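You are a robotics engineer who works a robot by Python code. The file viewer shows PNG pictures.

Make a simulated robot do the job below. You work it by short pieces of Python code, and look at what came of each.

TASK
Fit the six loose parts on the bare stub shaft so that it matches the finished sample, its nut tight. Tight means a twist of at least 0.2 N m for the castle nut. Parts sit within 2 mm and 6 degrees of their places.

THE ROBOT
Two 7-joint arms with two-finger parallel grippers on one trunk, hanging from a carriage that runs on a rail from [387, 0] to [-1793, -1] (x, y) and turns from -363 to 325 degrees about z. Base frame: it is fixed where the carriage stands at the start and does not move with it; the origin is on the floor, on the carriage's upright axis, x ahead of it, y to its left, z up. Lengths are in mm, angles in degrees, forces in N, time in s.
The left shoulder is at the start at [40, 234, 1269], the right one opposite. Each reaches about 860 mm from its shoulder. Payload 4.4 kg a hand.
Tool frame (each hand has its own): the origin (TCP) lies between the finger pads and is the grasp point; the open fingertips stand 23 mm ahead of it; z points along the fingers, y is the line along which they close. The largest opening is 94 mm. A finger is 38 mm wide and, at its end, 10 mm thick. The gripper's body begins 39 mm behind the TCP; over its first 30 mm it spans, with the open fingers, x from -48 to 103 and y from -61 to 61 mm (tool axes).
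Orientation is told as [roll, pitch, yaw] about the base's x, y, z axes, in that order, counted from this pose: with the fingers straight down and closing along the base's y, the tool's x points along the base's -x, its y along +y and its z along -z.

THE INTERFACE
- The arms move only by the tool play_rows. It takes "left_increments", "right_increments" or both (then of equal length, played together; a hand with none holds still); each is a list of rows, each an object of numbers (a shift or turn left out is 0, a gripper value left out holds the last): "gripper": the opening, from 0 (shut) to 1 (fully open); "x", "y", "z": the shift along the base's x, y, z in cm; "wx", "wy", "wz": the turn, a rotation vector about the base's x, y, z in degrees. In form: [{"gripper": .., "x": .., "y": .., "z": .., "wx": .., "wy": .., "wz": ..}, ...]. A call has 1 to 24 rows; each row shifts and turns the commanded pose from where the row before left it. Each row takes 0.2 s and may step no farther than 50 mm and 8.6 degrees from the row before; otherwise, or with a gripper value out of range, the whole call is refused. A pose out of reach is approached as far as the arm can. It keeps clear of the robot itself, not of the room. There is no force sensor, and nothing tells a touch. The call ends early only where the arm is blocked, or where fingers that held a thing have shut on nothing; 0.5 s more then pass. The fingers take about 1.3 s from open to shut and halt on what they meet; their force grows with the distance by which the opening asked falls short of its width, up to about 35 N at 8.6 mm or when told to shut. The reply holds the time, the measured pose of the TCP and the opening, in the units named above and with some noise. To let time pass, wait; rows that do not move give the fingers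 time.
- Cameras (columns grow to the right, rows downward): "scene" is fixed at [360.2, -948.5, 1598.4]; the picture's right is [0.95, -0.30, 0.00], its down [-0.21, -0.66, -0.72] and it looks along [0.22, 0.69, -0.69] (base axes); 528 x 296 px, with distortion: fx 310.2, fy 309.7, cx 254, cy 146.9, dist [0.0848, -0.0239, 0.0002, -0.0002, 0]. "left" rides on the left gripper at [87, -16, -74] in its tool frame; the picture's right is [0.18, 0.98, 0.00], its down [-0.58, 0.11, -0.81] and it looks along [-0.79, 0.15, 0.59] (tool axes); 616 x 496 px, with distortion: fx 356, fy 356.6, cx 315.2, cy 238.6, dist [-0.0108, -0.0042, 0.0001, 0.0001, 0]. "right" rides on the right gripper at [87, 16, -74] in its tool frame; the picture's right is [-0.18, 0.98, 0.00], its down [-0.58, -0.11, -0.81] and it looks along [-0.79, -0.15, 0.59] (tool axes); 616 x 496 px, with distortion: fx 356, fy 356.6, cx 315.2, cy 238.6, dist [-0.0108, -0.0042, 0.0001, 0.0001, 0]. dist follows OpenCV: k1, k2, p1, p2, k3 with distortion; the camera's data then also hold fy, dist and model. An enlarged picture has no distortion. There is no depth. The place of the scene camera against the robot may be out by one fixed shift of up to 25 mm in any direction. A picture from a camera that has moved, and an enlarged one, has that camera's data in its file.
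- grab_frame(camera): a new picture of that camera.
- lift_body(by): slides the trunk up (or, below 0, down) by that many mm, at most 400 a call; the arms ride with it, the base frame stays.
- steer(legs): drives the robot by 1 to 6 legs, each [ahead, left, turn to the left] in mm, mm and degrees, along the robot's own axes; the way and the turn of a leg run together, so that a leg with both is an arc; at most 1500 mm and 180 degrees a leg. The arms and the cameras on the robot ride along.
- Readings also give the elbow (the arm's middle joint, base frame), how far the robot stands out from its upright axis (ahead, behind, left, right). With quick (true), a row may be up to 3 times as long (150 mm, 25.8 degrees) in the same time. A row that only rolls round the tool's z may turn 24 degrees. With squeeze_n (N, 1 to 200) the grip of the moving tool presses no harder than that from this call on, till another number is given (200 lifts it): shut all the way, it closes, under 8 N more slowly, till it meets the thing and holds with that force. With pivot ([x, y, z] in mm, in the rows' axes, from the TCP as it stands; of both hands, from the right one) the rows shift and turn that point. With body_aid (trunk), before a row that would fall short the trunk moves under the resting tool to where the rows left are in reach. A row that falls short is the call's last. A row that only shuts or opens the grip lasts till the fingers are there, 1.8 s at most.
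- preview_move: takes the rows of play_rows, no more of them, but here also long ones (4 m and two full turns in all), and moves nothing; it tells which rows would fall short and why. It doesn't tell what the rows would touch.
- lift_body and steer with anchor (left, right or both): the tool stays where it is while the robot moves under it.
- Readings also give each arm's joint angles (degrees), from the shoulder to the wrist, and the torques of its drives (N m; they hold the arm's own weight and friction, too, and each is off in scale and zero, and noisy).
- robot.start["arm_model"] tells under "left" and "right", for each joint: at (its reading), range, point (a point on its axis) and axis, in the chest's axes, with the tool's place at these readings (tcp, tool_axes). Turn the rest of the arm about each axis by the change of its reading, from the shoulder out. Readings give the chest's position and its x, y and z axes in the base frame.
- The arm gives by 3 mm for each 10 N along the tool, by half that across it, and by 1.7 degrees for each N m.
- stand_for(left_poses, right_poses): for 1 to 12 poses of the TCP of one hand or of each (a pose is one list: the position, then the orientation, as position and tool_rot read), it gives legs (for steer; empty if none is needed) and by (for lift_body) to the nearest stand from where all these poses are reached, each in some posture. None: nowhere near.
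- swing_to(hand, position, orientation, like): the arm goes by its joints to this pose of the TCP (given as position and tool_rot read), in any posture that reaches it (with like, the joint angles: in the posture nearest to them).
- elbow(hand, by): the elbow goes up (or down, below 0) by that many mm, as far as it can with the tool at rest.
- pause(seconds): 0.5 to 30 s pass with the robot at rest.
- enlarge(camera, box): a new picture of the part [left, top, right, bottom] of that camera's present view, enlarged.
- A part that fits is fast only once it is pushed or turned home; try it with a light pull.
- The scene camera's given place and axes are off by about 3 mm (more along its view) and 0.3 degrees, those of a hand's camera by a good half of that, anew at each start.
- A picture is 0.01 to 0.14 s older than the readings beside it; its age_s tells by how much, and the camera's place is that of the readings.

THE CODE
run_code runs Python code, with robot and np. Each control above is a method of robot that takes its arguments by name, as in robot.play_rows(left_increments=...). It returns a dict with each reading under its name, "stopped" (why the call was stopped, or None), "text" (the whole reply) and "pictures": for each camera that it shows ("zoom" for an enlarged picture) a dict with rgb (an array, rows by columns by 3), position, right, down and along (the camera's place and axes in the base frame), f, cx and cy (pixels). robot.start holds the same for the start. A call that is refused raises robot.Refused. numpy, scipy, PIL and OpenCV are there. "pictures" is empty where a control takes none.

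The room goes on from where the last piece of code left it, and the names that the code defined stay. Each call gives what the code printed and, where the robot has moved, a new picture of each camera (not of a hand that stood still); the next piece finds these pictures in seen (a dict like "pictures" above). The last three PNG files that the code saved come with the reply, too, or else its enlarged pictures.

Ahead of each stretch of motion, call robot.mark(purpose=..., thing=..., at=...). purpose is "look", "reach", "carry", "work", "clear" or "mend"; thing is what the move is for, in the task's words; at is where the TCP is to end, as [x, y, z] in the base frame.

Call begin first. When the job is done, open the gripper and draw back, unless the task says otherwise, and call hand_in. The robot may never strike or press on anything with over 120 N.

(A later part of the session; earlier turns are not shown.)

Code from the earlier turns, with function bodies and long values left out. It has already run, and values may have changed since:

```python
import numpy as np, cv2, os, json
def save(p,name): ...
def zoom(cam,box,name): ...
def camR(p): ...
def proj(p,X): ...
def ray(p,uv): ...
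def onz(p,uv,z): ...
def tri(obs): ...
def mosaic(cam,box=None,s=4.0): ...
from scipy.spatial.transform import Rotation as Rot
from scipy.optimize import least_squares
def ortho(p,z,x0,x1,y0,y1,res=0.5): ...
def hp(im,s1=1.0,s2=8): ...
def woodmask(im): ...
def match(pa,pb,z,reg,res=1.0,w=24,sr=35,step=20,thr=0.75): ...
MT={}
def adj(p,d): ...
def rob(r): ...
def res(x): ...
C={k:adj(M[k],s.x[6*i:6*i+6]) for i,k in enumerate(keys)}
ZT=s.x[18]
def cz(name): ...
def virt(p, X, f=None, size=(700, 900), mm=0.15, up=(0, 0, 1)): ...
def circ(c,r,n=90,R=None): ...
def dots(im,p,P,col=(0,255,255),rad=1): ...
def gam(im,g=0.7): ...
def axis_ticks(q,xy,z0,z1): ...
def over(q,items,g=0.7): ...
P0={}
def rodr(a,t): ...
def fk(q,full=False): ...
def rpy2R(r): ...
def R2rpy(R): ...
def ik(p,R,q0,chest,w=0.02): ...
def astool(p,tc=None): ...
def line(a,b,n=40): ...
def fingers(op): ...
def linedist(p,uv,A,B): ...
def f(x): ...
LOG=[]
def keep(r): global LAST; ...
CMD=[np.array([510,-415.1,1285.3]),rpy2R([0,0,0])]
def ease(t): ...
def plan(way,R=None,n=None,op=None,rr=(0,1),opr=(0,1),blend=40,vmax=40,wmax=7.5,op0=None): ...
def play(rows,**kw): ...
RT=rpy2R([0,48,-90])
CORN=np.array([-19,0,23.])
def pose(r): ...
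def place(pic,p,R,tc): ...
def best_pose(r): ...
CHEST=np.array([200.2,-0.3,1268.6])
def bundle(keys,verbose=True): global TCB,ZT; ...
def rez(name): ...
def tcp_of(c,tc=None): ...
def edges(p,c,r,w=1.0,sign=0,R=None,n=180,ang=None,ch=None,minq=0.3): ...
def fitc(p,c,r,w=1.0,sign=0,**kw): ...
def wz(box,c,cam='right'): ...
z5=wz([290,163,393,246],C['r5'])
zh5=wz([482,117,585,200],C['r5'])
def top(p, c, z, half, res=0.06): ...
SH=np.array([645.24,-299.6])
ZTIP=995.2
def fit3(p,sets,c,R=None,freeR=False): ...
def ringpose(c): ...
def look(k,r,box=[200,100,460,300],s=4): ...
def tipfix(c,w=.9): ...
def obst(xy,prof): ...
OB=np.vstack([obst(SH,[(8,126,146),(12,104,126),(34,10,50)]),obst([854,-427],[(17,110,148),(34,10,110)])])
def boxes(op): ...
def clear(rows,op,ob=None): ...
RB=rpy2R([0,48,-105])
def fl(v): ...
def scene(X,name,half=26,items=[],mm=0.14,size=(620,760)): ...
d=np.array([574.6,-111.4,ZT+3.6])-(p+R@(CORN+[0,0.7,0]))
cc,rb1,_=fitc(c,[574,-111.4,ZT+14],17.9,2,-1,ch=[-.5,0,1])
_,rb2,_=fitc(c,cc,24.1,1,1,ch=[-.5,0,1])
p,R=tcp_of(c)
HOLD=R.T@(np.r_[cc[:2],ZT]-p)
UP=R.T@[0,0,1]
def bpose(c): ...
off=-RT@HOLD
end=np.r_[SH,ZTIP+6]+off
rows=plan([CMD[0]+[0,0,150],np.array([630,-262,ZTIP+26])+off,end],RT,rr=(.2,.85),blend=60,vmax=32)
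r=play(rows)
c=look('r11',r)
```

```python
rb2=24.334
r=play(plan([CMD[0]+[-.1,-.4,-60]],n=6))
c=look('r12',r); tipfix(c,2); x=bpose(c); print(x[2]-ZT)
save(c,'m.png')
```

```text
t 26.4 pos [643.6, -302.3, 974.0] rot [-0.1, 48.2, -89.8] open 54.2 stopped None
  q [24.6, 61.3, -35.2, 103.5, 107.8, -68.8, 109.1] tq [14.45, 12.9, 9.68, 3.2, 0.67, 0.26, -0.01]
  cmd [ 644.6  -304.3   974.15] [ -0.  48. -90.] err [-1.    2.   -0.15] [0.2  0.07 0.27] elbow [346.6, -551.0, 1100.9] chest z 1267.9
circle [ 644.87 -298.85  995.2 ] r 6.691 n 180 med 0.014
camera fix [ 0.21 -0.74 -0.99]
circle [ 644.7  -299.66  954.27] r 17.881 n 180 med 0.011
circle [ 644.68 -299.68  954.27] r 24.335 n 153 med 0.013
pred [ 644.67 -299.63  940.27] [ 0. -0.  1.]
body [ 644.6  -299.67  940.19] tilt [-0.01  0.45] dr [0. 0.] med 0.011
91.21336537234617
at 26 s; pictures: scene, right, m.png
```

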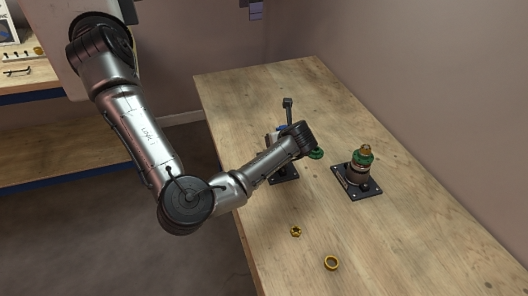

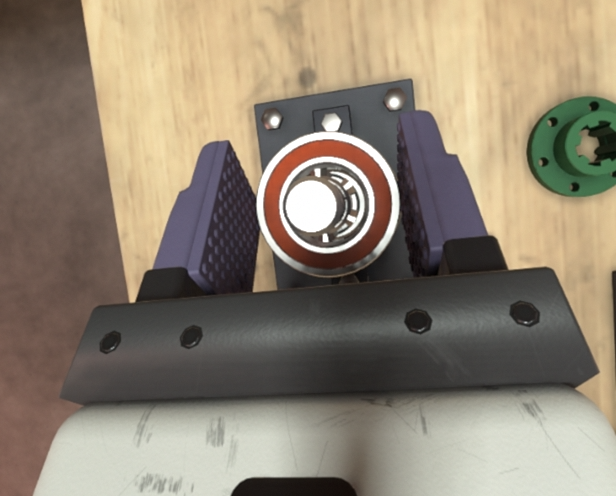

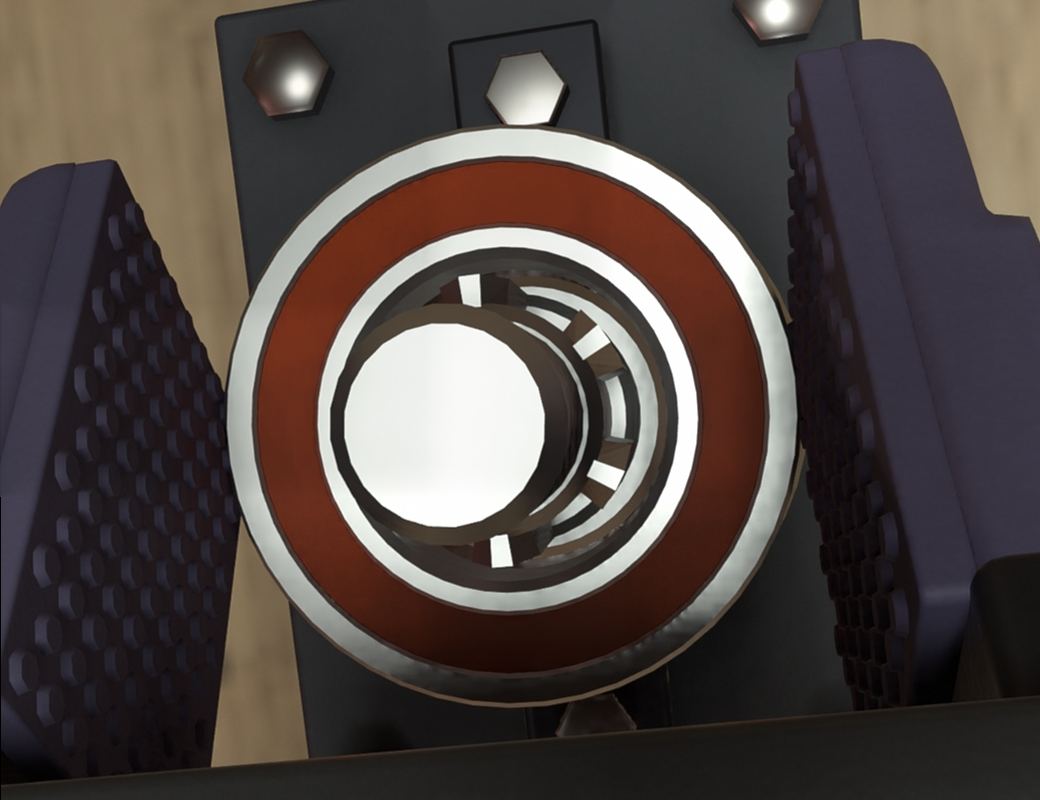

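```python
r=play([{'x':.06,'z':-.15},{'z':-.25},{'z':-.35},{'z':-.4},{'z':-.35},{'z':-.25},{'z':-.17}])
c=look('r13',r); tipfix(c,2); x=bpose(c); print(x[2]-ZT); fitc(c,[*SH,ZT+88],13.75,.4,-1)
save(c,'m.png')
```

```text
t 27.9 pos [645.7, -302.6, 957.2] rot [0.0, 48.2, -89.8] open 54.2 stopped None
  q [23.6, 60.1, -35.8, 101.7, 107.1, -68.2, 107.1] tq [13.29, 12.09, 8.62, 0.8, -0.08, 0.55, -0.09]
  cmd [ 645.2  -304.3   954.95] [ -0.  48. -90.] err [0.5  1.7  2.25] [0.2 0.  0.2] elbow [345.9, -549.7, 1091.4] chest z 1268.0
circle [ 645.36 -298.57  995.2 ] r 6.72 n 180 med 0.013
camera fix [-0.34 -1.02 -1.12]
circle [ 645.37 -299.91  936.5 ] r 17.875 n 130 med 0.013
circle [ 645.36 -299.92  936.5 ] r 24.335 n 140 med 0.013
pred [ 645.35 -299.88  922.5 ] [ 0. -0.  1.]
body [ 645.29 -299.91  922.44] tilt [-0.01  0.35] dr [ 0. -0.] med 0.011
73.46656081167123
circle [ 645.22 -299.64  936.98] r 13.75 n 89 med 0.013
at 28 s; pictures: scene, right, m.png
```

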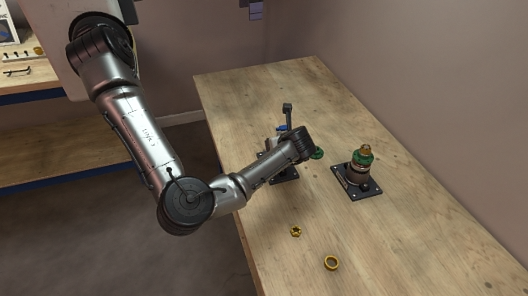

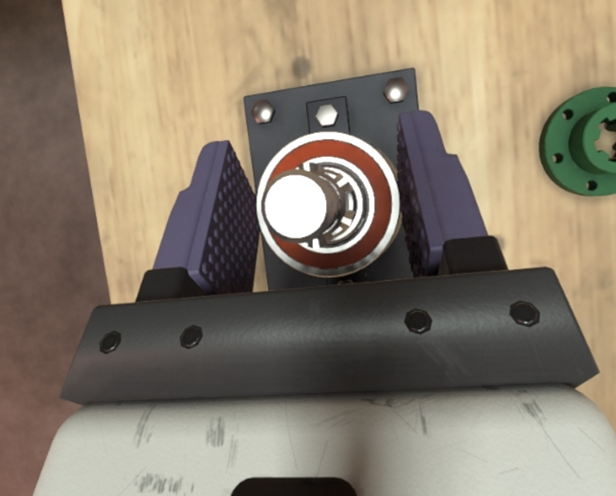

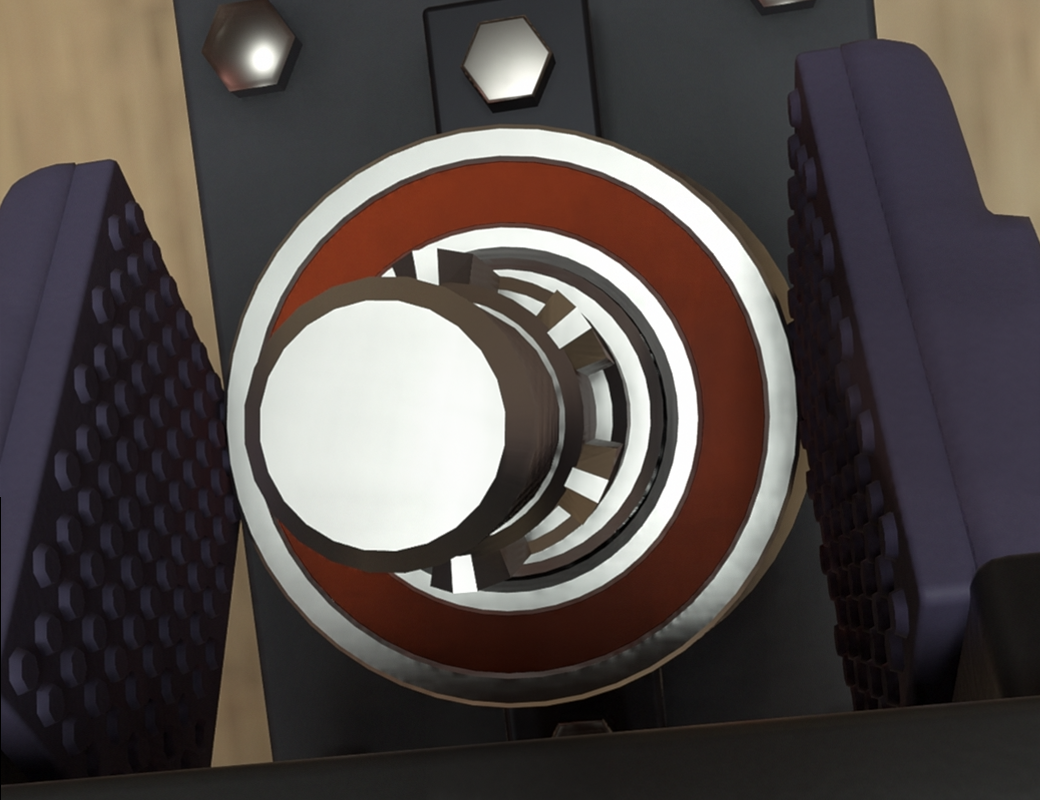

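```python
robot.mark(purpose='clear',thing='bearing',at=fl(CMD[0]))
RV=rpy2R([0,0,-90])
tgt=np.r_[P0['spacer']+[.5,1],ZT+23+45]
rows=plan([CMD[0]+[0,0,95],[652,-580,1030],tgt],RV,blend=50,rr=(0.25,.9),vmax=38,op=56,opr=(.4,1))
pv=robot.preview_move(right_increments=rows)['text']; print(len(rows),pv); clear(rows,70)
assert pv.startswith('every')
r=play([{'gripper':70/94}])
robot.mark(purpose='reach',thing='spacer',at=fl(tgt-[0,0,41]))
r=play(rows)
c=look('r14',r,[0,0,616,300],3)
scene([*SH,945],'s.png',items=[circ([*SH,ZT+88],27,36)])
save(over(c,[circ([*P0['spacer'],ZT+16],16,36),circ([*P0['spacer'],ZT],16.5,36)])[:800,400:1500],'m.png')
```

```text
17 every row is in reach
clearance [13, 23, 23, 27, 35, 55, 74, 101, 133, 143, 152, 165, 175, 166, 161, 161, 162]
t 28.7 pos [646.2, -303.4, 953.9] rot [0.1, 48.0, -89.9] open 69.9 stopped None
  q [23.7, 60.0, -35.9, 101.6, 106.9, -68.2, 107.1] tq [13.0, 11.98, 9.15, 3.01, 0.59, 0.15, 0.0]
  cmd [ 645.2  -304.3   954.95] [ -0.  48. -90.] err [ 1.    0.9  -1.05] [ 0.   -0.07  0.03] elbow [345.9, -549.7, 1091.4] chest z 1267.9
t 32.5 pos [657.2, -648.8, 917.2] rot [0.0, 0.1, -89.8] open 56.1 stopped None
  q [33.6, 68.6, -41.2, 67.4, 75.6, -78.3, 82.0] tq [13.93, 17.27, 8.72, 1.29, -0.11, -0.02, 0.01]
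  cmd [ 655.64 -649.12  916.98] [ -0.  -0. -90.] err [1.56 0.32 0.22] [0.1 0.  0.2] elbow [349.7, -575.3, 1152.9] chest z 1268.9
at 33 s; pictures: scene, right, s.png, m.png
```

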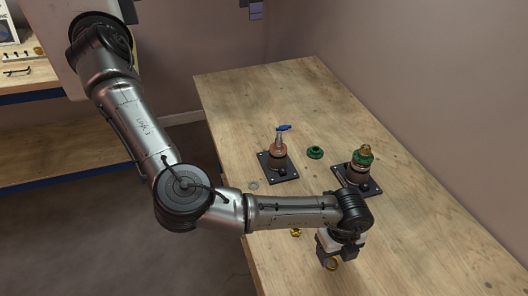

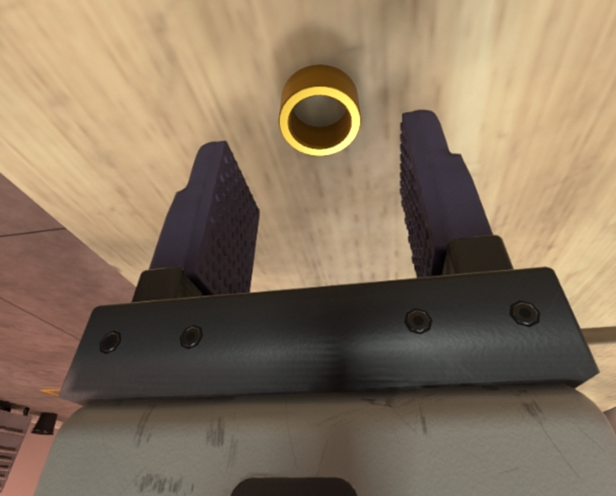

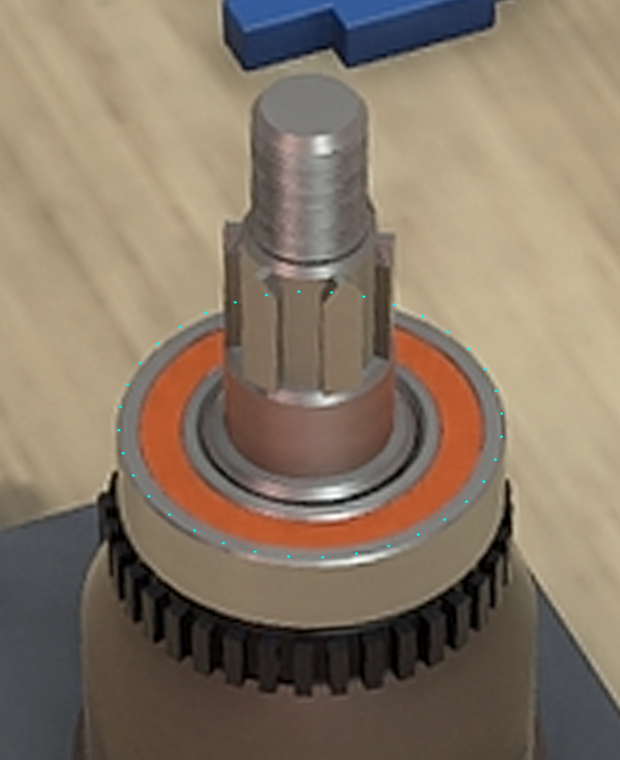

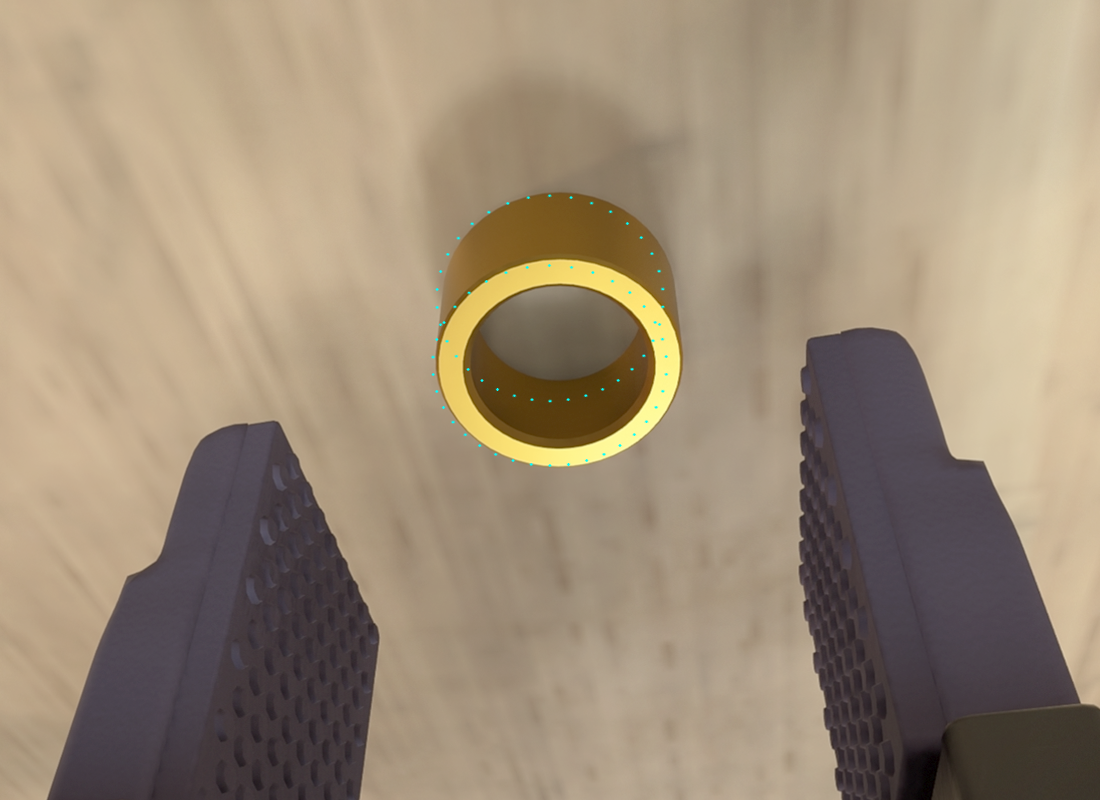

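```python
for a in ['s0','r1']: MT[a,'r14']=match(C[a],C['r14'],ZT,(520,800,-800,-560),res=0.5,sr=12,step=20,thr=.7); print(len(MT[a,'r14']))
for a in ['s0','l0']: MT[a,'r8']=match(C[a],C['r8'],ZT,(480,750,-160,50),res=0.5,sr=12,step=20,thr=.7); print(len(MT[a,'r8']))
for k in [('s0','r0'),('s0','l0'),('s0','r1'),('r0','r1')]: MT[k]=MT[k][::2]
ZTo,TCBo,Co=ZT,TCB,dict(C)
bundle(['s0','l0','r0','r1','r2','r3','r5','r8','r14'])
c=C['r14']
cc,rs1,_=fitc(c,[*P0['spacer']+[1,.3],ZT+16],12.9,1.2,1); _,rs2,_=fitc(c,cc,16.6,.8,-1)
z5.update({k:C['r5'][k] for k in ('position','right','down','along')})
TIP=tri([(rez('r_shaft'),(367,439)),(rez('l_shaft'),(75,425)),(rez('s_shaft'),(316,67)),(C['r5'],(1002,618))]); print(TIP)
fitc(z5,[*SH,ZTIP],6.6,.7,-1); fitc(z5,[*SH,ZT+74],18.7,.7,-1);
print(tcp_of(c)[0]-CMD[0])
```

```text
67
87
66
40
ZT 849.0818734523748 0.6267579992659277 he [ 0.88 -1.14  0.31  0.18  0.28  0.04] [0.31 0.33 0.55 0.04 0.04 0.05]
[[ 0.5   0.74  0.53  0.23  0.7   0.02]
 [-0.27 -0.27  1.1  -0.36  0.22 -0.04]
 [ 0.61 -0.37 -0.11  0.43 -0.41 -0.14]
 [-1.    0.87 -0.83  0.03 -0.17 -0.22]
 [ 1.18 -1.    0.42 -0.2  -0.83  0.24]
 [ 0.22 -0.4   0.45  0.05  0.03 -0.33]
 [ 0.08  0.01 -0.81  0.26 -0.05  2.09]
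 [-0.05  0.38  0.01  0.54 -0.21 -0.4 ]
 [-1.02  0.52  0.74  0.21 -0.02 -1.36]] 0.2866004403957635
circle [ 655.52 -650.02  865.08] r 13.238 n 180 med 0.011
circle [ 655.53 -650.03  865.08] r 16.537 n 180 med 0.013
(array([ 645.14, -299.41,  995.47]), [0.5118702235258303, 0.4178506583202114, 0.49959576775621356, 0.5656126580704037])
circle [ 645.13 -299.89  995.2 ] r 6.633 n 180 med 0.014
circle [ 645.23 -299.76  923.08] r 18.781 n 180 med 0.014
[ 0.13  0.17 -0.1 ]
at 33 s; pictures: none, as the robot has not moved
```

```python
SH=np.array([645.18,-299.8]); ZTIP=995.3
p,R=tcp_of(c); d=np.r_[cc[:2],ZT+4+23]-p; print(d)
r=play(plan([CMD[0]+d*[1,1,0.55],CMD[0]+d],n=4,op=50)+[{'gripper':22/94}])
c=look('r15',r,[220,90,420,250],5)
cc,rs1,_=fitc(c,cc,13.2,1.5,1); _,rs2,_=fitc(c,cc,16.5,.8,-1)
p,R=tcp_of(c); HOLD=R.T@(np.r_[cc[:2],ZT]-p); UP=R.T@[0,0,1]; print(HOLD,p)
save(c,'m.png')
q,im=scene([*cc[:2],ZT+15],'s.png',items=[p+L@R.T for L in fingers(r['right_opening'])],size=(800,600))
```

```text
[ -0.26  -1.07 -40.79]
t 34.4 pos [655.2, -649.8, 876.3] rot [0.0, 0.1, -89.8] open 33.0 stopped None
  q [32.3, 65.1, -41.7, 62.5, 74.2, -74.7, 79.7] tq [13.72, 16.7, 8.05, 1.31, -0.01, -0.11, 0.0]
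  cmd [ 655.38 -650.19  876.19] [ -0.  -0. -90.] err [-0.18  0.39  0.11] [0.1 0.  0.2] elbow [352.5, -561.6, 1130.2] chest z 1268.9
circle [ 655.86 -650.24  865.08] r 13.242 n 180 med 0.014
circle [ 655.86 -650.25  865.08] r 16.518 n 179 med 0.014
[-0.37  0.21 27.11] [ 655.65 -649.92  876.19]
at 34 s; pictures: scene, right, m.png, s.png
```

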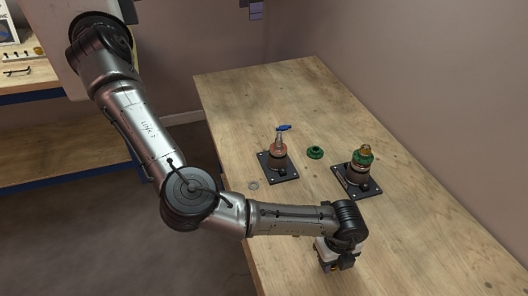

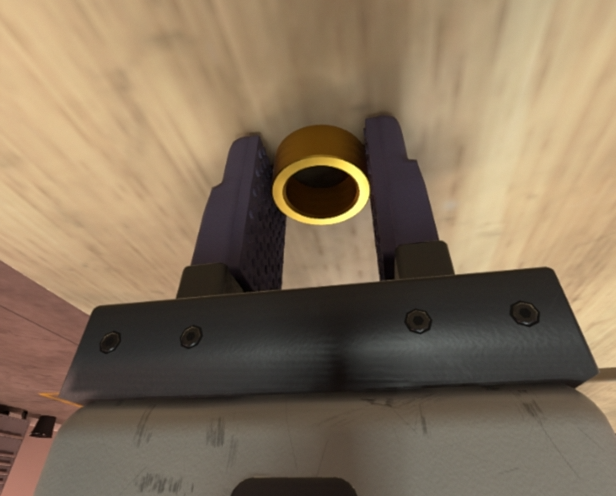

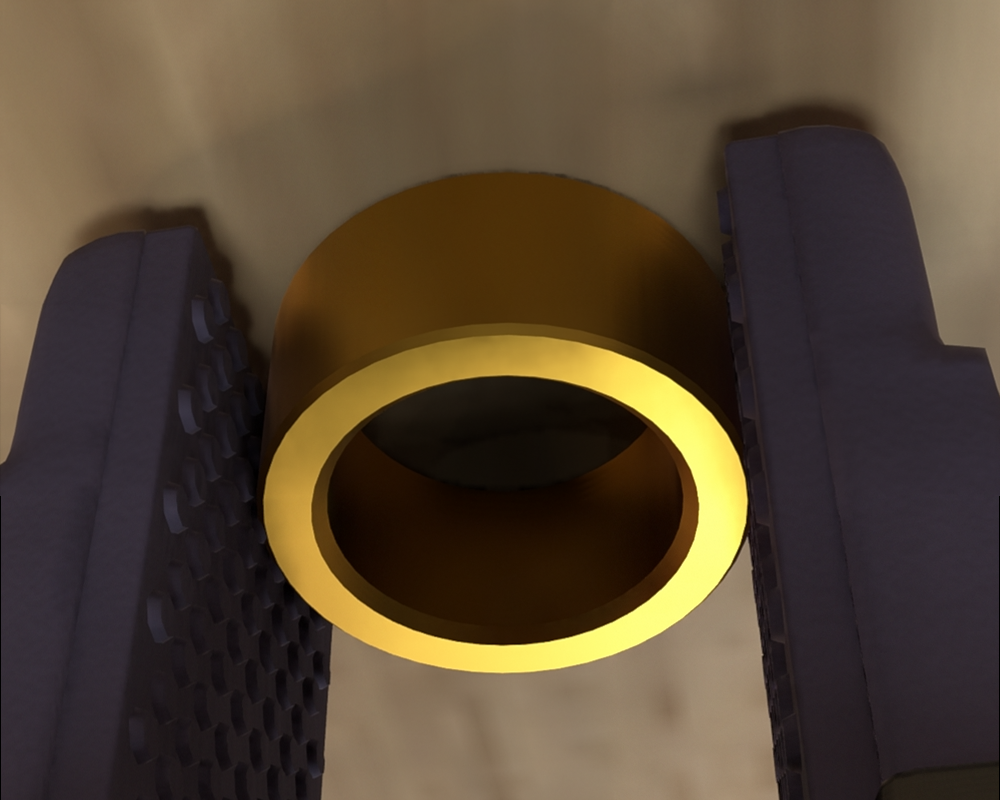

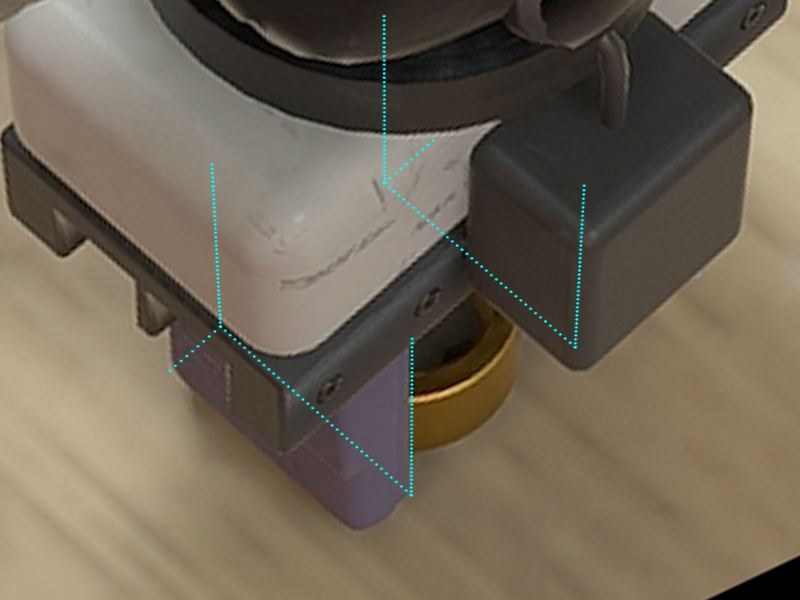

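```python
off=-RV@HOLD
robot.mark(purpose='carry',thing='spacer',at=fl(np.r_[SH,ZT+88]+off))
rows=plan([CMD[0]+[0,0,70],np.array([SH[0],-385,ZTIP+38])+off,np.r_[SH,ZTIP+38]+off,np.r_[SH,ZTIP+9]+off],blend=45,vmax=38)
rows+=[{'z':-1.0},{'z':-.9},{'z':-.6}]
pv=robot.preview_move(right_increments=rows)['text']; print(len(rows),pv); clear(rows,33); print([ (w.get('y'),w['z']) for w in rows])
assert pv.startswith('every')
r=play(rows)
c=look('r16',r,[200,0,440,250],5)
p,R=tcp_of(c); b=p+R@HOLD; print(b)
cc,_,_=fitc(c,b+[0,0,16],rs1,1,1); fitc(c,cc,rs2,.8,-1)
save(over(c,[circ([*SH,ZT+88],24.3,60),circ([*SH,ZT+88],17.9,60),circ([*SH,ZT+88],13.75,40),circ([*SH,ZT+103],11.9,40)],.8),'m.png')
q,im=scene([*SH,975],'s.png')
```

```text
19 every row is in reach
clearance [163, 163, 163, 160, 156, 155, 129, 110, 102, 102, 81, 60, 46, 40, 28, 16, 9, 8, 8]
[(0.0, 1.385), (0.0367, 1.8928), (0.5838, 2.287), (1.7324, 2.1689), (2.7909, 1.4787), (3.1768, 1.3664), (3.3591, 1.4448), (3.4521, 1.4848), (3.4521, 1.4848), (3.3591, 1.4448), (3.2441, 1.1905), (3.1041, 0.6348), (2.7983, 0.1525), (2.333, -0.3692), (1.4238, -1.1738), (0.2293, -1.3507), (None, -1.0), (None, -0.9), (None, -0.6)]
t 38.5 pos [644.8, -299.3, 1007.4] rot [0.0, 0.1, -89.8] open 33.0 stopped None
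  q [45.2, 55.6, -50.2, 116.9, 69.1, -100.7, 140.7] tq [15.95, 7.19, 9.2, 2.34, -0.13, -0.04, -0.06]
  cmd [ 644.97 -299.44 1006.41] [ -0.  -0. -90.] err [-0.17  0.14  0.99] [0.1 0.  0.2] elbow [419.1, -530.2, 1116.3] chest z 1267.6
[ 645.01 -299.56  980.41]
circle [ 645.   -299.51  996.41] r 13.246 n 180 med 0.013
circle [ 645.01 -299.53  996.41] r 16.515 n 137 med 0.013
at 39 s; pictures: scene, right, m.png, s.png
```

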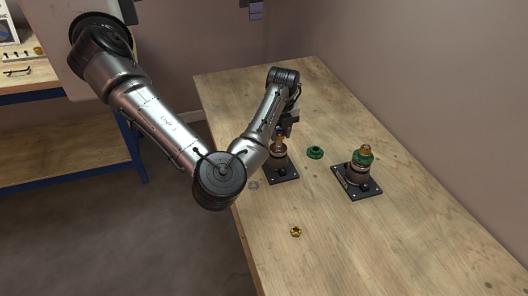

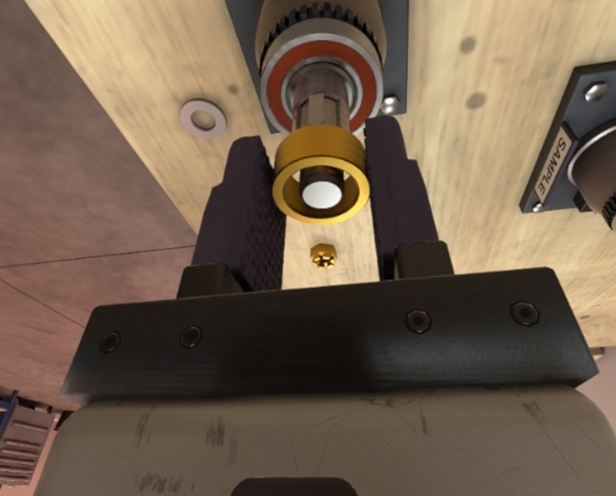

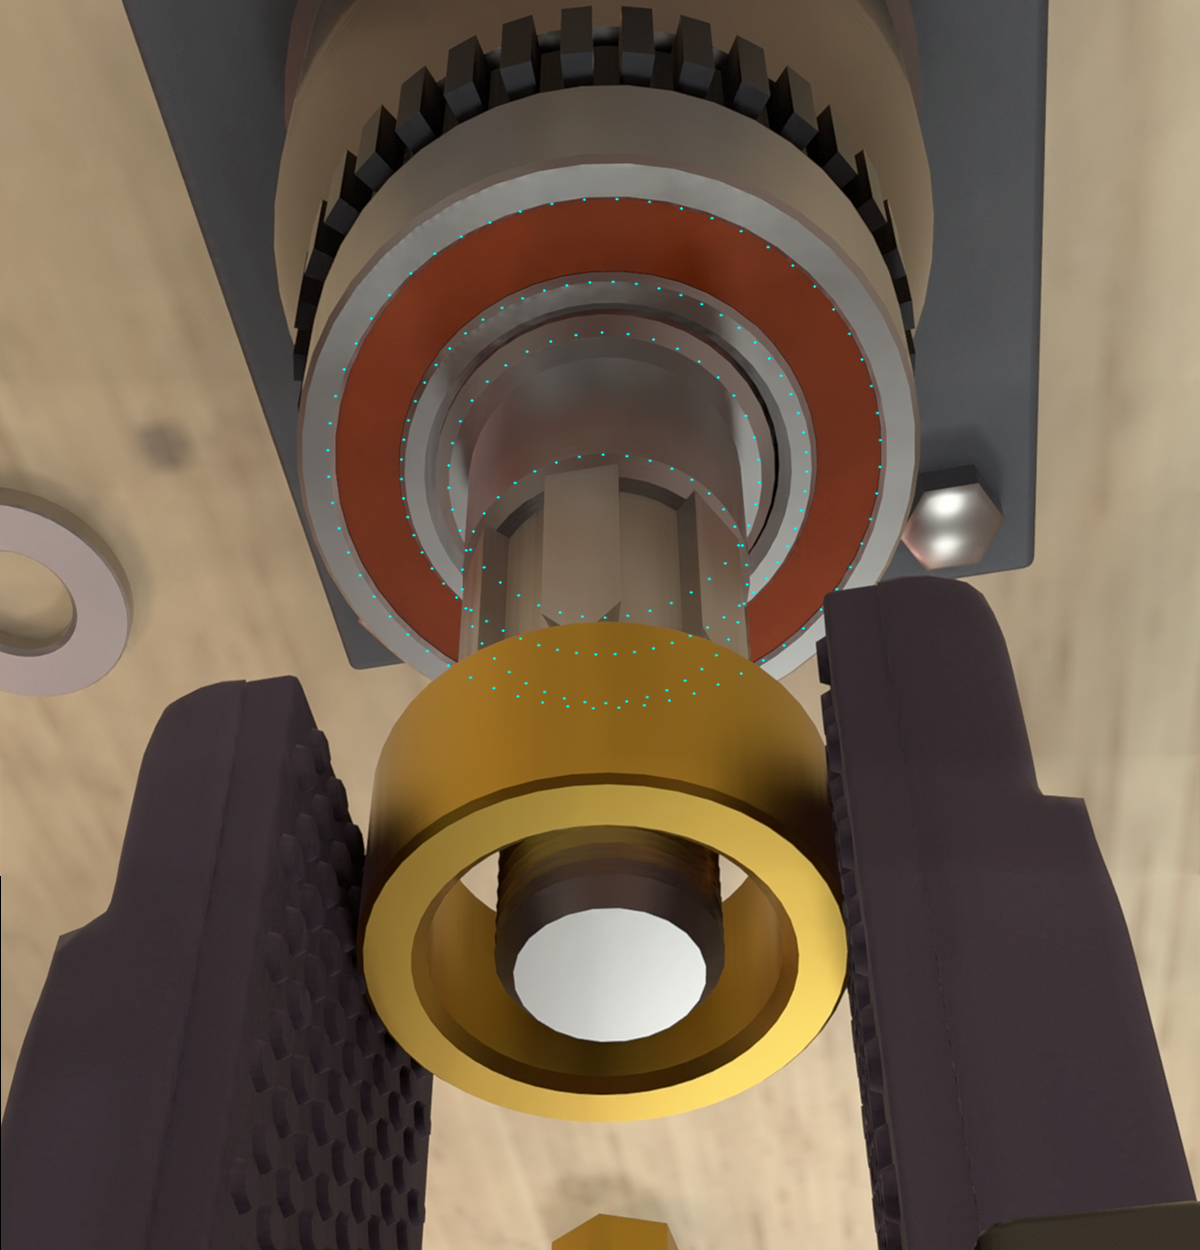

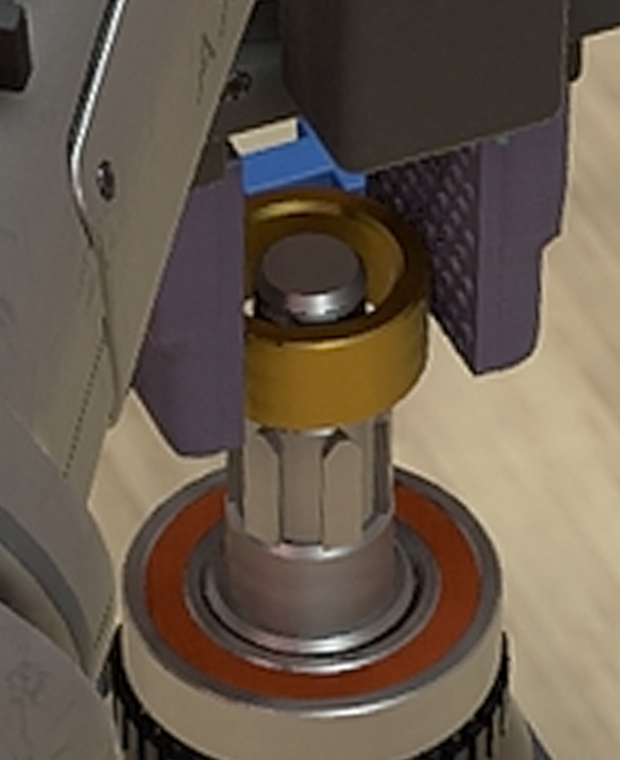

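```python
ct,rt,_=fitc(c,[*SH,ZTIP],6.63,2.5,-1); ct,rt,_=fitc(c,ct,rt,.7,-1)
qt,rq,_=fitc(q,[*SH,ZTIP],6.63,.8,0)
qs,rqs,_=fitc(q,[*SH,ZTIP],16.5,1.2,0,ang=np.r_[np.arange(-130,100,3.)])
print('tip',tri([(c,proj(c,ct)[0]),(q,proj(q,[*SH,ZTIP])[0])]))
for rr_ in (6.62,6.65,6.7): print(rr_,c['position']+(ct-c['position'])*rr_/rt)
ims=[over(q,[circ([*SH,ZTIP],6.65,30),circ(cc+d_,16.5,40),circ(cc+d_,13.25,40),circ(cc+d_-[0,0,15.5],17,40)],.6)[130:480,170:470] for d_ in ([-.3,0,-1.3],[-.3,1.3,0])]
save(cv2.resize(np.hstack(ims),None,fx=2,fy=2,interpolation=cv2.INTER_CUBIC),'s.png')
```

```text
circle [ 645.07 -301.33  995.3 ] r 6.713 n 180 med 0.014
circle [ 645.07 -301.33  995.3 ] r 6.712 n 180 med 0.013
circle [ 645.56 -298.88  995.3 ] r 6.667 n 173 med 0.052
circle [ 646.16 -299.8   995.3 ] r 16.245 n 71 med 0.162
tip (array([ 645.03, -300.54,  995.99]), [0.16363998329510357, 0.16363998329491725])
6.62 [ 645.27 -300.09  996.48]
6.65 [ 645.2  -300.49  996.1 ]
6.7 [ 645.1  -301.16  995.46]
at 39 s; pictures: s.png
```

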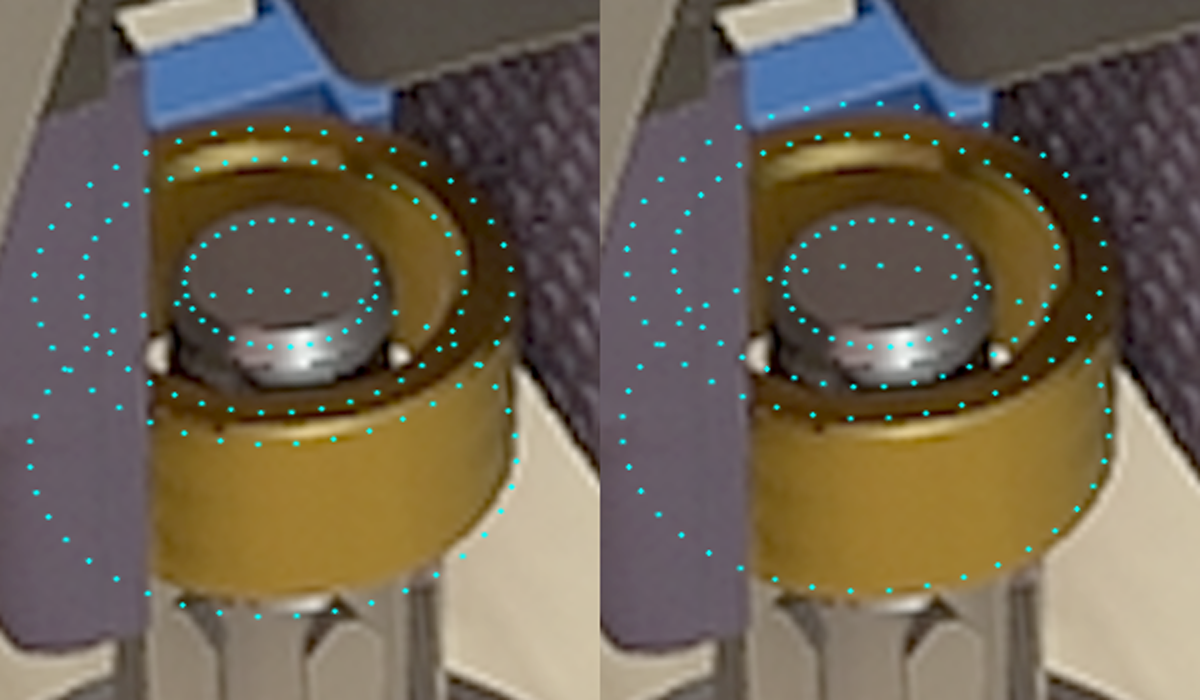

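```python
r=play([{'x':.02,'y':-.045,'z':-.25},{'z':-.3},{'z':-.35},{'z':-.55},{'z':-.75},{'z':-.8},{'z':-.7},{'z':-.42},{'z':-.2}])
c=look('r17',r,[200,60,440,300],4)
p,R=tcp_of(c); b=p+R@HOLD; print(b,b[2]-ZT)
cc,_,_=fitc(c,b+[0,0,16],rs1,1,1); fitc(c,cc,rs2,.8,-1)
save(over(c,[circ([*SH,ZT+88],24.3,60),circ([*SH,ZT+104],16.5,40)],.8),'m.png')
q,im=scene([*SH,955],'s.png')
```

```text
t 40.5 pos [644.6, -298.0, 964.2] rot [0.0, 0.1, -89.8] open 33.0 stopped None
  q [41.4, 54.9, -51.9, 114.5, 64.7, -96.2, 139.1] tq [13.6, 7.03, 7.79, 1.79, -0.34, 0.16, -0.03]
  cmd [ 645.17 -299.89  963.21] [ -0.  -0. -90.] err [-0.57  1.89  0.99] [0.1 0.  0.2] elbow [414.7, -526.1, 1101.7] chest z 1267.7
[ 645.02 -299.15  937.79] 88.70773947328905
circle [ 645.01 -299.11  953.79] r 13.253 n 111 med 0.02
circle [ 645.   -299.09  953.79] r 16.531 n 96 med 0.02
at 41 s; pictures: scene, right, m.png, s.png
```

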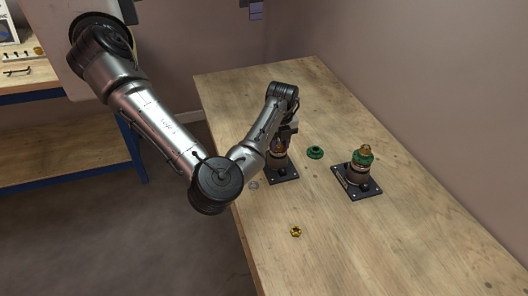

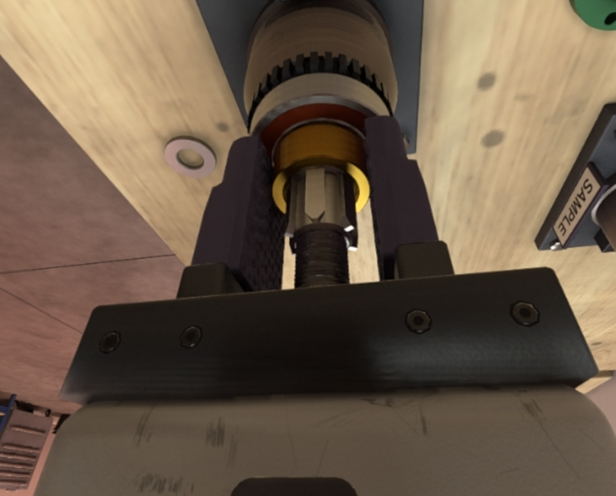

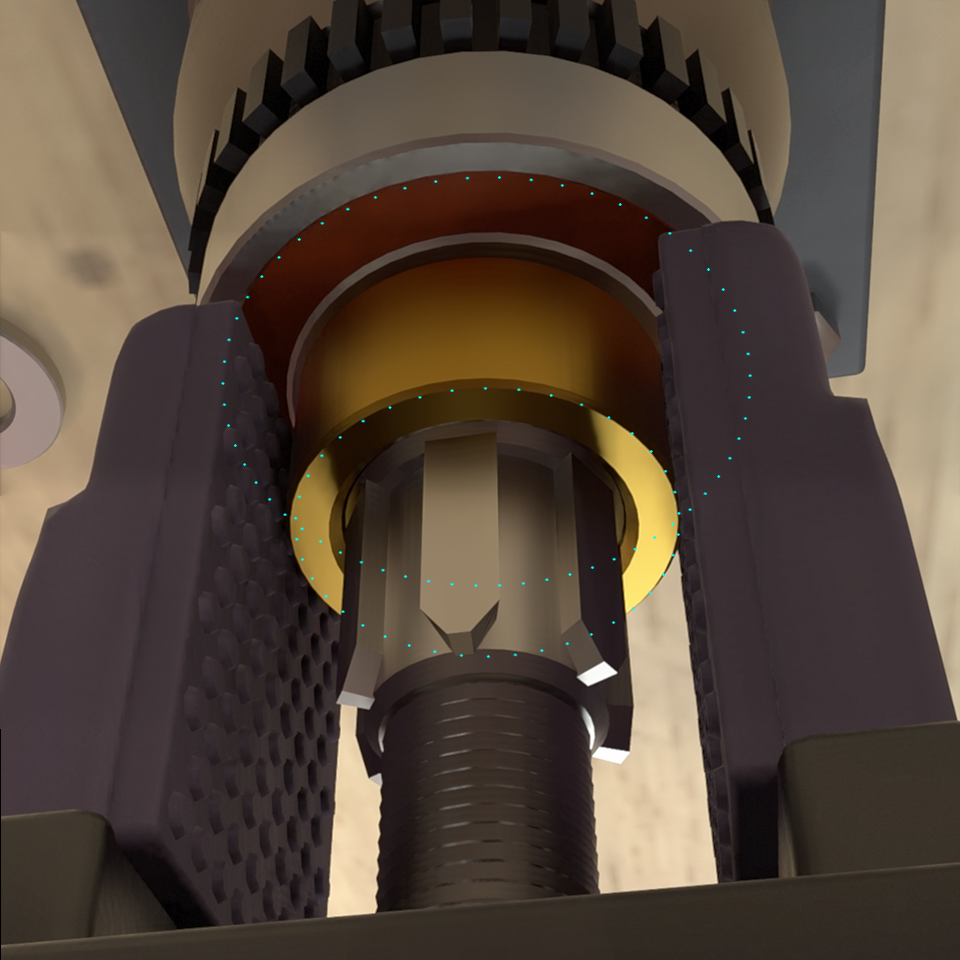

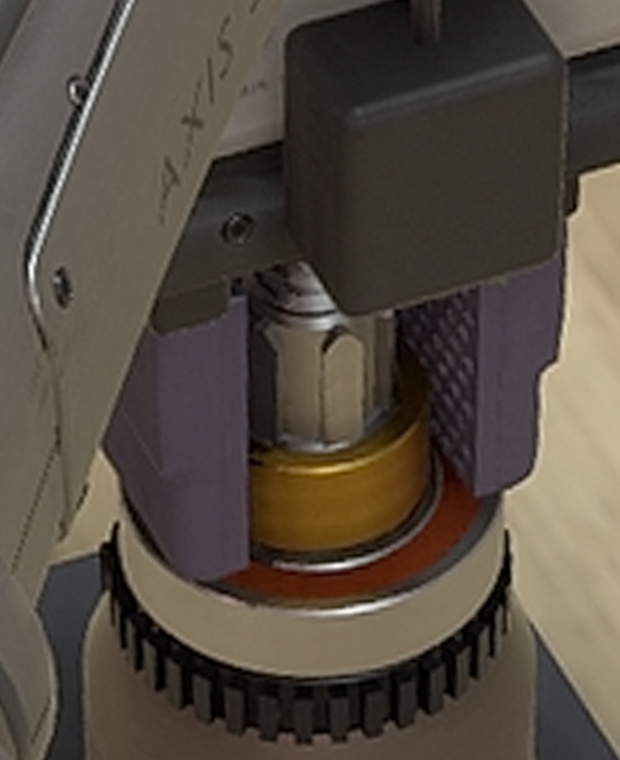

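```python
for z_ in (z5,zh5): z_.update({k:C['r5'][k] for k in ('position','right','down','along')})
def holes(p,c,z,a0,use=range(6),r=23.3):
    H=[];A=[]
    for i in use:
        a=np.radians(a0+60*i); g=np.r_[c[:2]+r*np.array([np.cos(a),np.sin(a)]),z]
        h,rr,_=fitc(p,g,2.7,1.2,1,ch=[-1,1,0],n=60); H.append(h[0]+1j*h[1]); A.append(np.exp(1j*np.radians(60*i)))
    s=np.linalg.lstsq(np.c_[np.ones(len(A)),A],np.array(H),rcond=None)[0]
    print('centre',s[0],'r',abs(s[1]),'angle',np.degrees(np.angle(s[1]))); return np.array([s[0].real,s[0].imag]),np.degrees(np.angle(s[1]))
HUB,HA=holes(zh5,np.array([789.3,-283.2]),ZT+7,14,use=[1,2,3,4,5])
fitc(zh5,[*HUB,ZT+22],17.4,.8,0); fitc(zh5,[*HUB,ZT+7],28.8,.8,0)
def spokes(c,z,a0,r0,r1): return [line([c[0]+r0*np.cos(a),c[1]+r0*np.sin(a),z],[c[0]+r1*np.cos(a),c[1]+r1*np.sin(a),z],8) for a in np.radians(a0+60*np.arange(6))]
save(np.hstack([over(zh5,spokes(HUB,ZT+22,HA,8,14)),over(z5,spokes(SH,ZT+124,30,8,13))]),'m.png')
def simarm(rows,q):
    q=np.array(q,float); p,R=fk(q); out=[]
    for w in rows:
        for _ in range(4):
            p=p+2.5*np.array([w.get(k,0) for k in 'xyz']); R=Rot.from_rotvec([w.get(k,0)/4 for k in ('wx','wy','wz')],degrees=True).as_matrix()@R
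            for it in range(2):
                def e(q): a,B=fk(q); return np.r_[a-p,Rot.from_matrix(B@R.T).as_rotvec()*300]
                e0=e(q); J=np.array([(e(q+0.01*np.eye(7)[i])-e0)/0.01 for i in range(7)]).T; q=q-np.linalg.pinv(J)@e0
        out.append(q.copy())
    return out
def armclear(q):
    P=fk(q,1)[2]+CHEST; L=np.vstack([line(P[3],P[4],10),line(P[4],P[5],30)])
    return np.linalg.norm(L[:,None]-OB[None],axis=2).min(),P[3]
tgt=np.r_[HUB,ZT+9.5+23]
rows=plan([CMD[0]+[0,0,85],np.r_[HUB-[35,0],CMD[0][2]+85],tgt+[0,0,40],tgt],blend=45,vmax=36)
for q_ in simarm(rows,LAST['right_joint angles'])[-4:]: print(q_,armclear(q_))
for j3 in (-10,-25,-40,-55,-70):
    def f(q): a,B=fk(q); return np.r_[a+CHEST-tgt,Rot.from_matrix(B@RV.T).as_rotvec()*300,q[2]-j3]
    q_=least_squares(f,q_).x; print(q_,armclear(q_))
for l in LOG: print(l['t'],l['right_joint angles'])
```

```text
circle [ 796.25 -260.36  856.08] r 2.784 n 60 med 0.013
circle [ 773.38 -266.08  856.08] r 2.786 n 60 med 0.011
circle [ 766.88 -288.74  856.08] r 2.784 n 60 med 0.01
circle [ 783.24 -305.69  856.08] r 2.785 n 60 med 0.015
circle [ 806.1  -299.98  856.08] r 2.777 n 54 med 0.02
centre (789.7442083045296-283.030336750123j) r 23.568542268746228 angle 13.985452505362838
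circle [ 789.09 -283.16  871.08] r 17.342 n 176 med 0.05
circle [ 789.7  -283.02  856.08] r 29.011 n 115 med 0.016
[ 52.81  37.83 -55.88  81.95  60.4  -93.94 124.28] (np.float64(113.08582672879247), array([ 499.11, -443.96, 1094.21]))
[ 51.73  36.61 -56.63  78.8   59.18 -91.23 122.84] (np.float64(97.33474002057795), array([ 499.11, -437.05, 1086.24]))
[ 50.8   35.69 -57.17  76.47  58.32 -89.09 121.83] (np.float64(85.14090850325097), array([ 498.53, -431.83, 1079.82]))
[ 50.11  35.09 -57.52  74.93  57.75 -87.6  121.19] (np.float64(76.77606365810502), array([ 497.74, -428.39, 1075.23]))
[  33.8    12.37  -10.     74.48   16.47 -106.32   96.34] (np.float64(3.6044555569395427), array([ 469.98, -309.65,  980.82]))
[  36.82   21.55  -25.     74.48   32.08 -101.8   106.64] (np.float64(25.23644892729637), array([ 474.58, -359.96, 1002.88]))
[ 42.    28.91 -40.    74.48  45.13 -95.58 114.5 ] (np.float64(50.810573108597595), array([ 483.88, -398.15, 1033.78]))
[ 48.76  34.2  -55.    74.48  55.97 -88.69 120.16] (np.float64(72.23940574017641), array([ 495.78, -424.01, 1068.41]))
[ 56.55  37.5  -70.    74.48  65.31 -81.62 124.16] (np.float64(89.47536414767526), array([ 508.96, -439.33, 1103.9 ]))
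0.0 [16.7, 118.7, -0.9, 127.1, 122.2, -86.6, 31.6]
1.9 [16.7, 118.7, -0.9, 127.1, 122.2, -86.6, 31.6]
5.9 [1.8, 88.2, -38.4, 95.7, 140.9, -61.5, 65.6]
7.4 [3.5, 79.2, -38.9, 87.9, 134.1, -64.0, 65.3]
8.3 [3.2, 79.4, -38.9, 88.0, 134.5, -63.5, 65.4]
11.6 [29.4, 64.7, -33.6, 108.4, 111.1, -71.3, 115.8]
13.2 [24.0, 60.5, -36.4, 102.2, 107.4, -67.5, 107.7]
14.8 [23.2, 59.6, -36.8, 100.5, 106.9, -67.1, 106.0]
15.5 [23.2, 59.5, -36.9, 100.4, 106.6, -67.1, 105.9]
19.0 [18.6, 47.7, -48.6, 124.7, 62.2, -50.4, 156.5]
20.3 [16.3, 45.9, -50.3, 119.1, 61.9, -46.7, 151.3]
21.3 [16.3, 45.9, -50.3, 119.1, 61.9, -46.7, 151.4]
24.7 [28.8, 64.1, -33.2, 107.8, 110.8, -71.8, 114.9]
26.4 [24.6, 61.3, -35.2, 103.5, 107.8, -68.8, 109.1]
27.9 [23.6, 60.1, -35.8, 101.7, 107.1, -68.2, 107.1]
28.7 [23.7, 60.0, -35.9, 101.6, 106.9, -68.2, 107.1]
32.5 [33.6, 68.6, -41.2, 67.4, 75.6, -78.3, 82.0]
34.4 [32.3, 65.1, -41.7, 62.5, 74.2, -74.7, 79.7]
38.5 [45.2, 55.6, -50.2, 116.9, 69.1, -100.7, 140.7]
40.5 [41.4, 54.9, -51.9, 114.5, 64.7, -96.2, 139.1]
at 41 s; pictures: m.png
```

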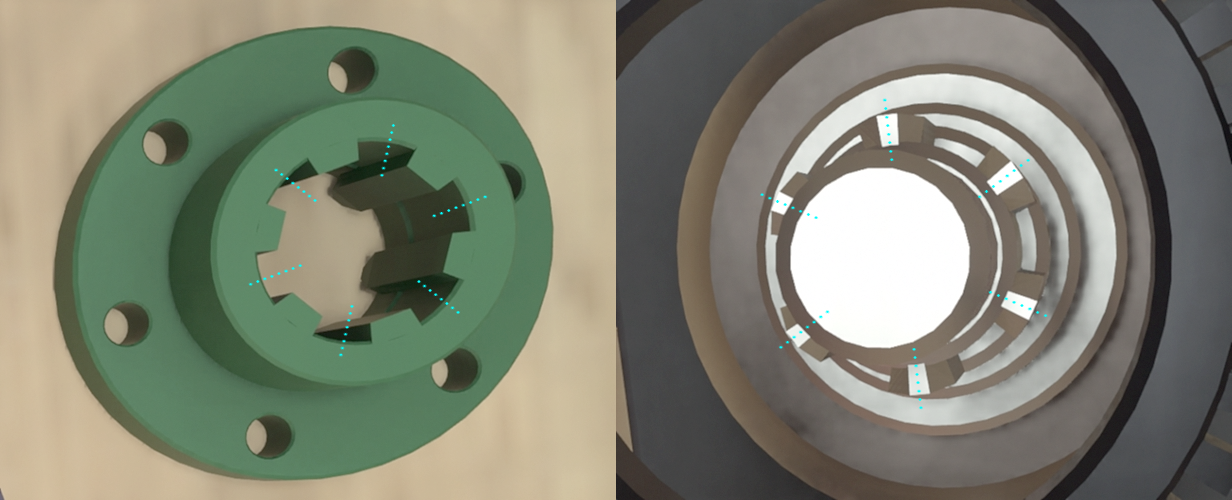

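```python
robot.mark(purpose='clear',thing='spacer',at=fl(CMD[0]))
rows=plan([CMD[0]+[0,0,88],np.r_[HUB-[15,0],CMD[0][2]+80],tgt+[0,0,45]],blend=45,vmax=36)
pv=robot.preview_move(right_increments=rows)['text']; print(len(rows),pv); clear(rows,52)
assert pv.startswith('every')
r=play([{'gripper':52/94}])
robot.mark(purpose='reach',thing='splined hub',at=fl(tgt))
r=play(rows); print(armclear(np.array(r['right_joint angles'])))
c=look('r18',r,[220,0,420,200],4)
hc,ha=holes(c,HUB,ZT+7,14,use=[0,1,2,3])
save(over(c,[circ([*hc,ZT+22],17,36),circ([*hc,ZT+7],28.5,36)]),'m.png')
```

```text
12 every row is in reach
clearance [12, 14, 15, 15, 27, 32, 51, 73, 74, 71, 67, 60]
t 41.3 pos [646.6, -299.8, 962.6] rot [0.0, 0.1, -89.8] open 52.1 stopped None
  q [41.3, 54.8, -52.0, 114.4, 64.6, -96.1, 139.0] tq [14.99, 7.09, 8.86, 2.46, -0.13, 0.03, -0.02]
  cmd [ 645.17 -299.89  963.21] [ -0.  -0. -90.] err [ 1.43  0.09 -0.61] [0.1 0.  0.2] elbow [414.7, -526.1, 1101.7] chest z 1267.6
t 44.1 pos [790.7, -282.1, 927.3] rot [0.0, 0.1, -89.8] open 52.1 stopped None
  q [54.5, 37.6, -60.0, 79.0, 62.0, -90.6, 123.8] tq [21.92, 4.21, 8.83, 3.15, -0.12, 0.01, 0.0]
  cmd [ 789.75 -283.03  926.58] [ -0.  -0. -90.] err [0.95 0.93 0.72] [0.1 0.  0.2] elbow [507.6, -443.5, 1100.3] chest z 1269.0
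(np.float64(109.31309357681224), array([ 504.31, -441.73, 1099.44]))
circle [ 812.2  -277.85  856.08] r 2.762 n 60 med 0.028
circle [ 795.7  -260.78  856.08] r 2.788 n 60 med 0.019
circle [ 772.67 -266.56  856.08] r 2.774 n 60 med 0.023
circle [ 766.13 -289.39  856.08] r 2.722 n 60 med 0.032
centre (789.174289254245-283.61780100487283j) r 23.747531876584247 angle 14.051465012815957
at 44 s; pictures: scene, right, m.png
```

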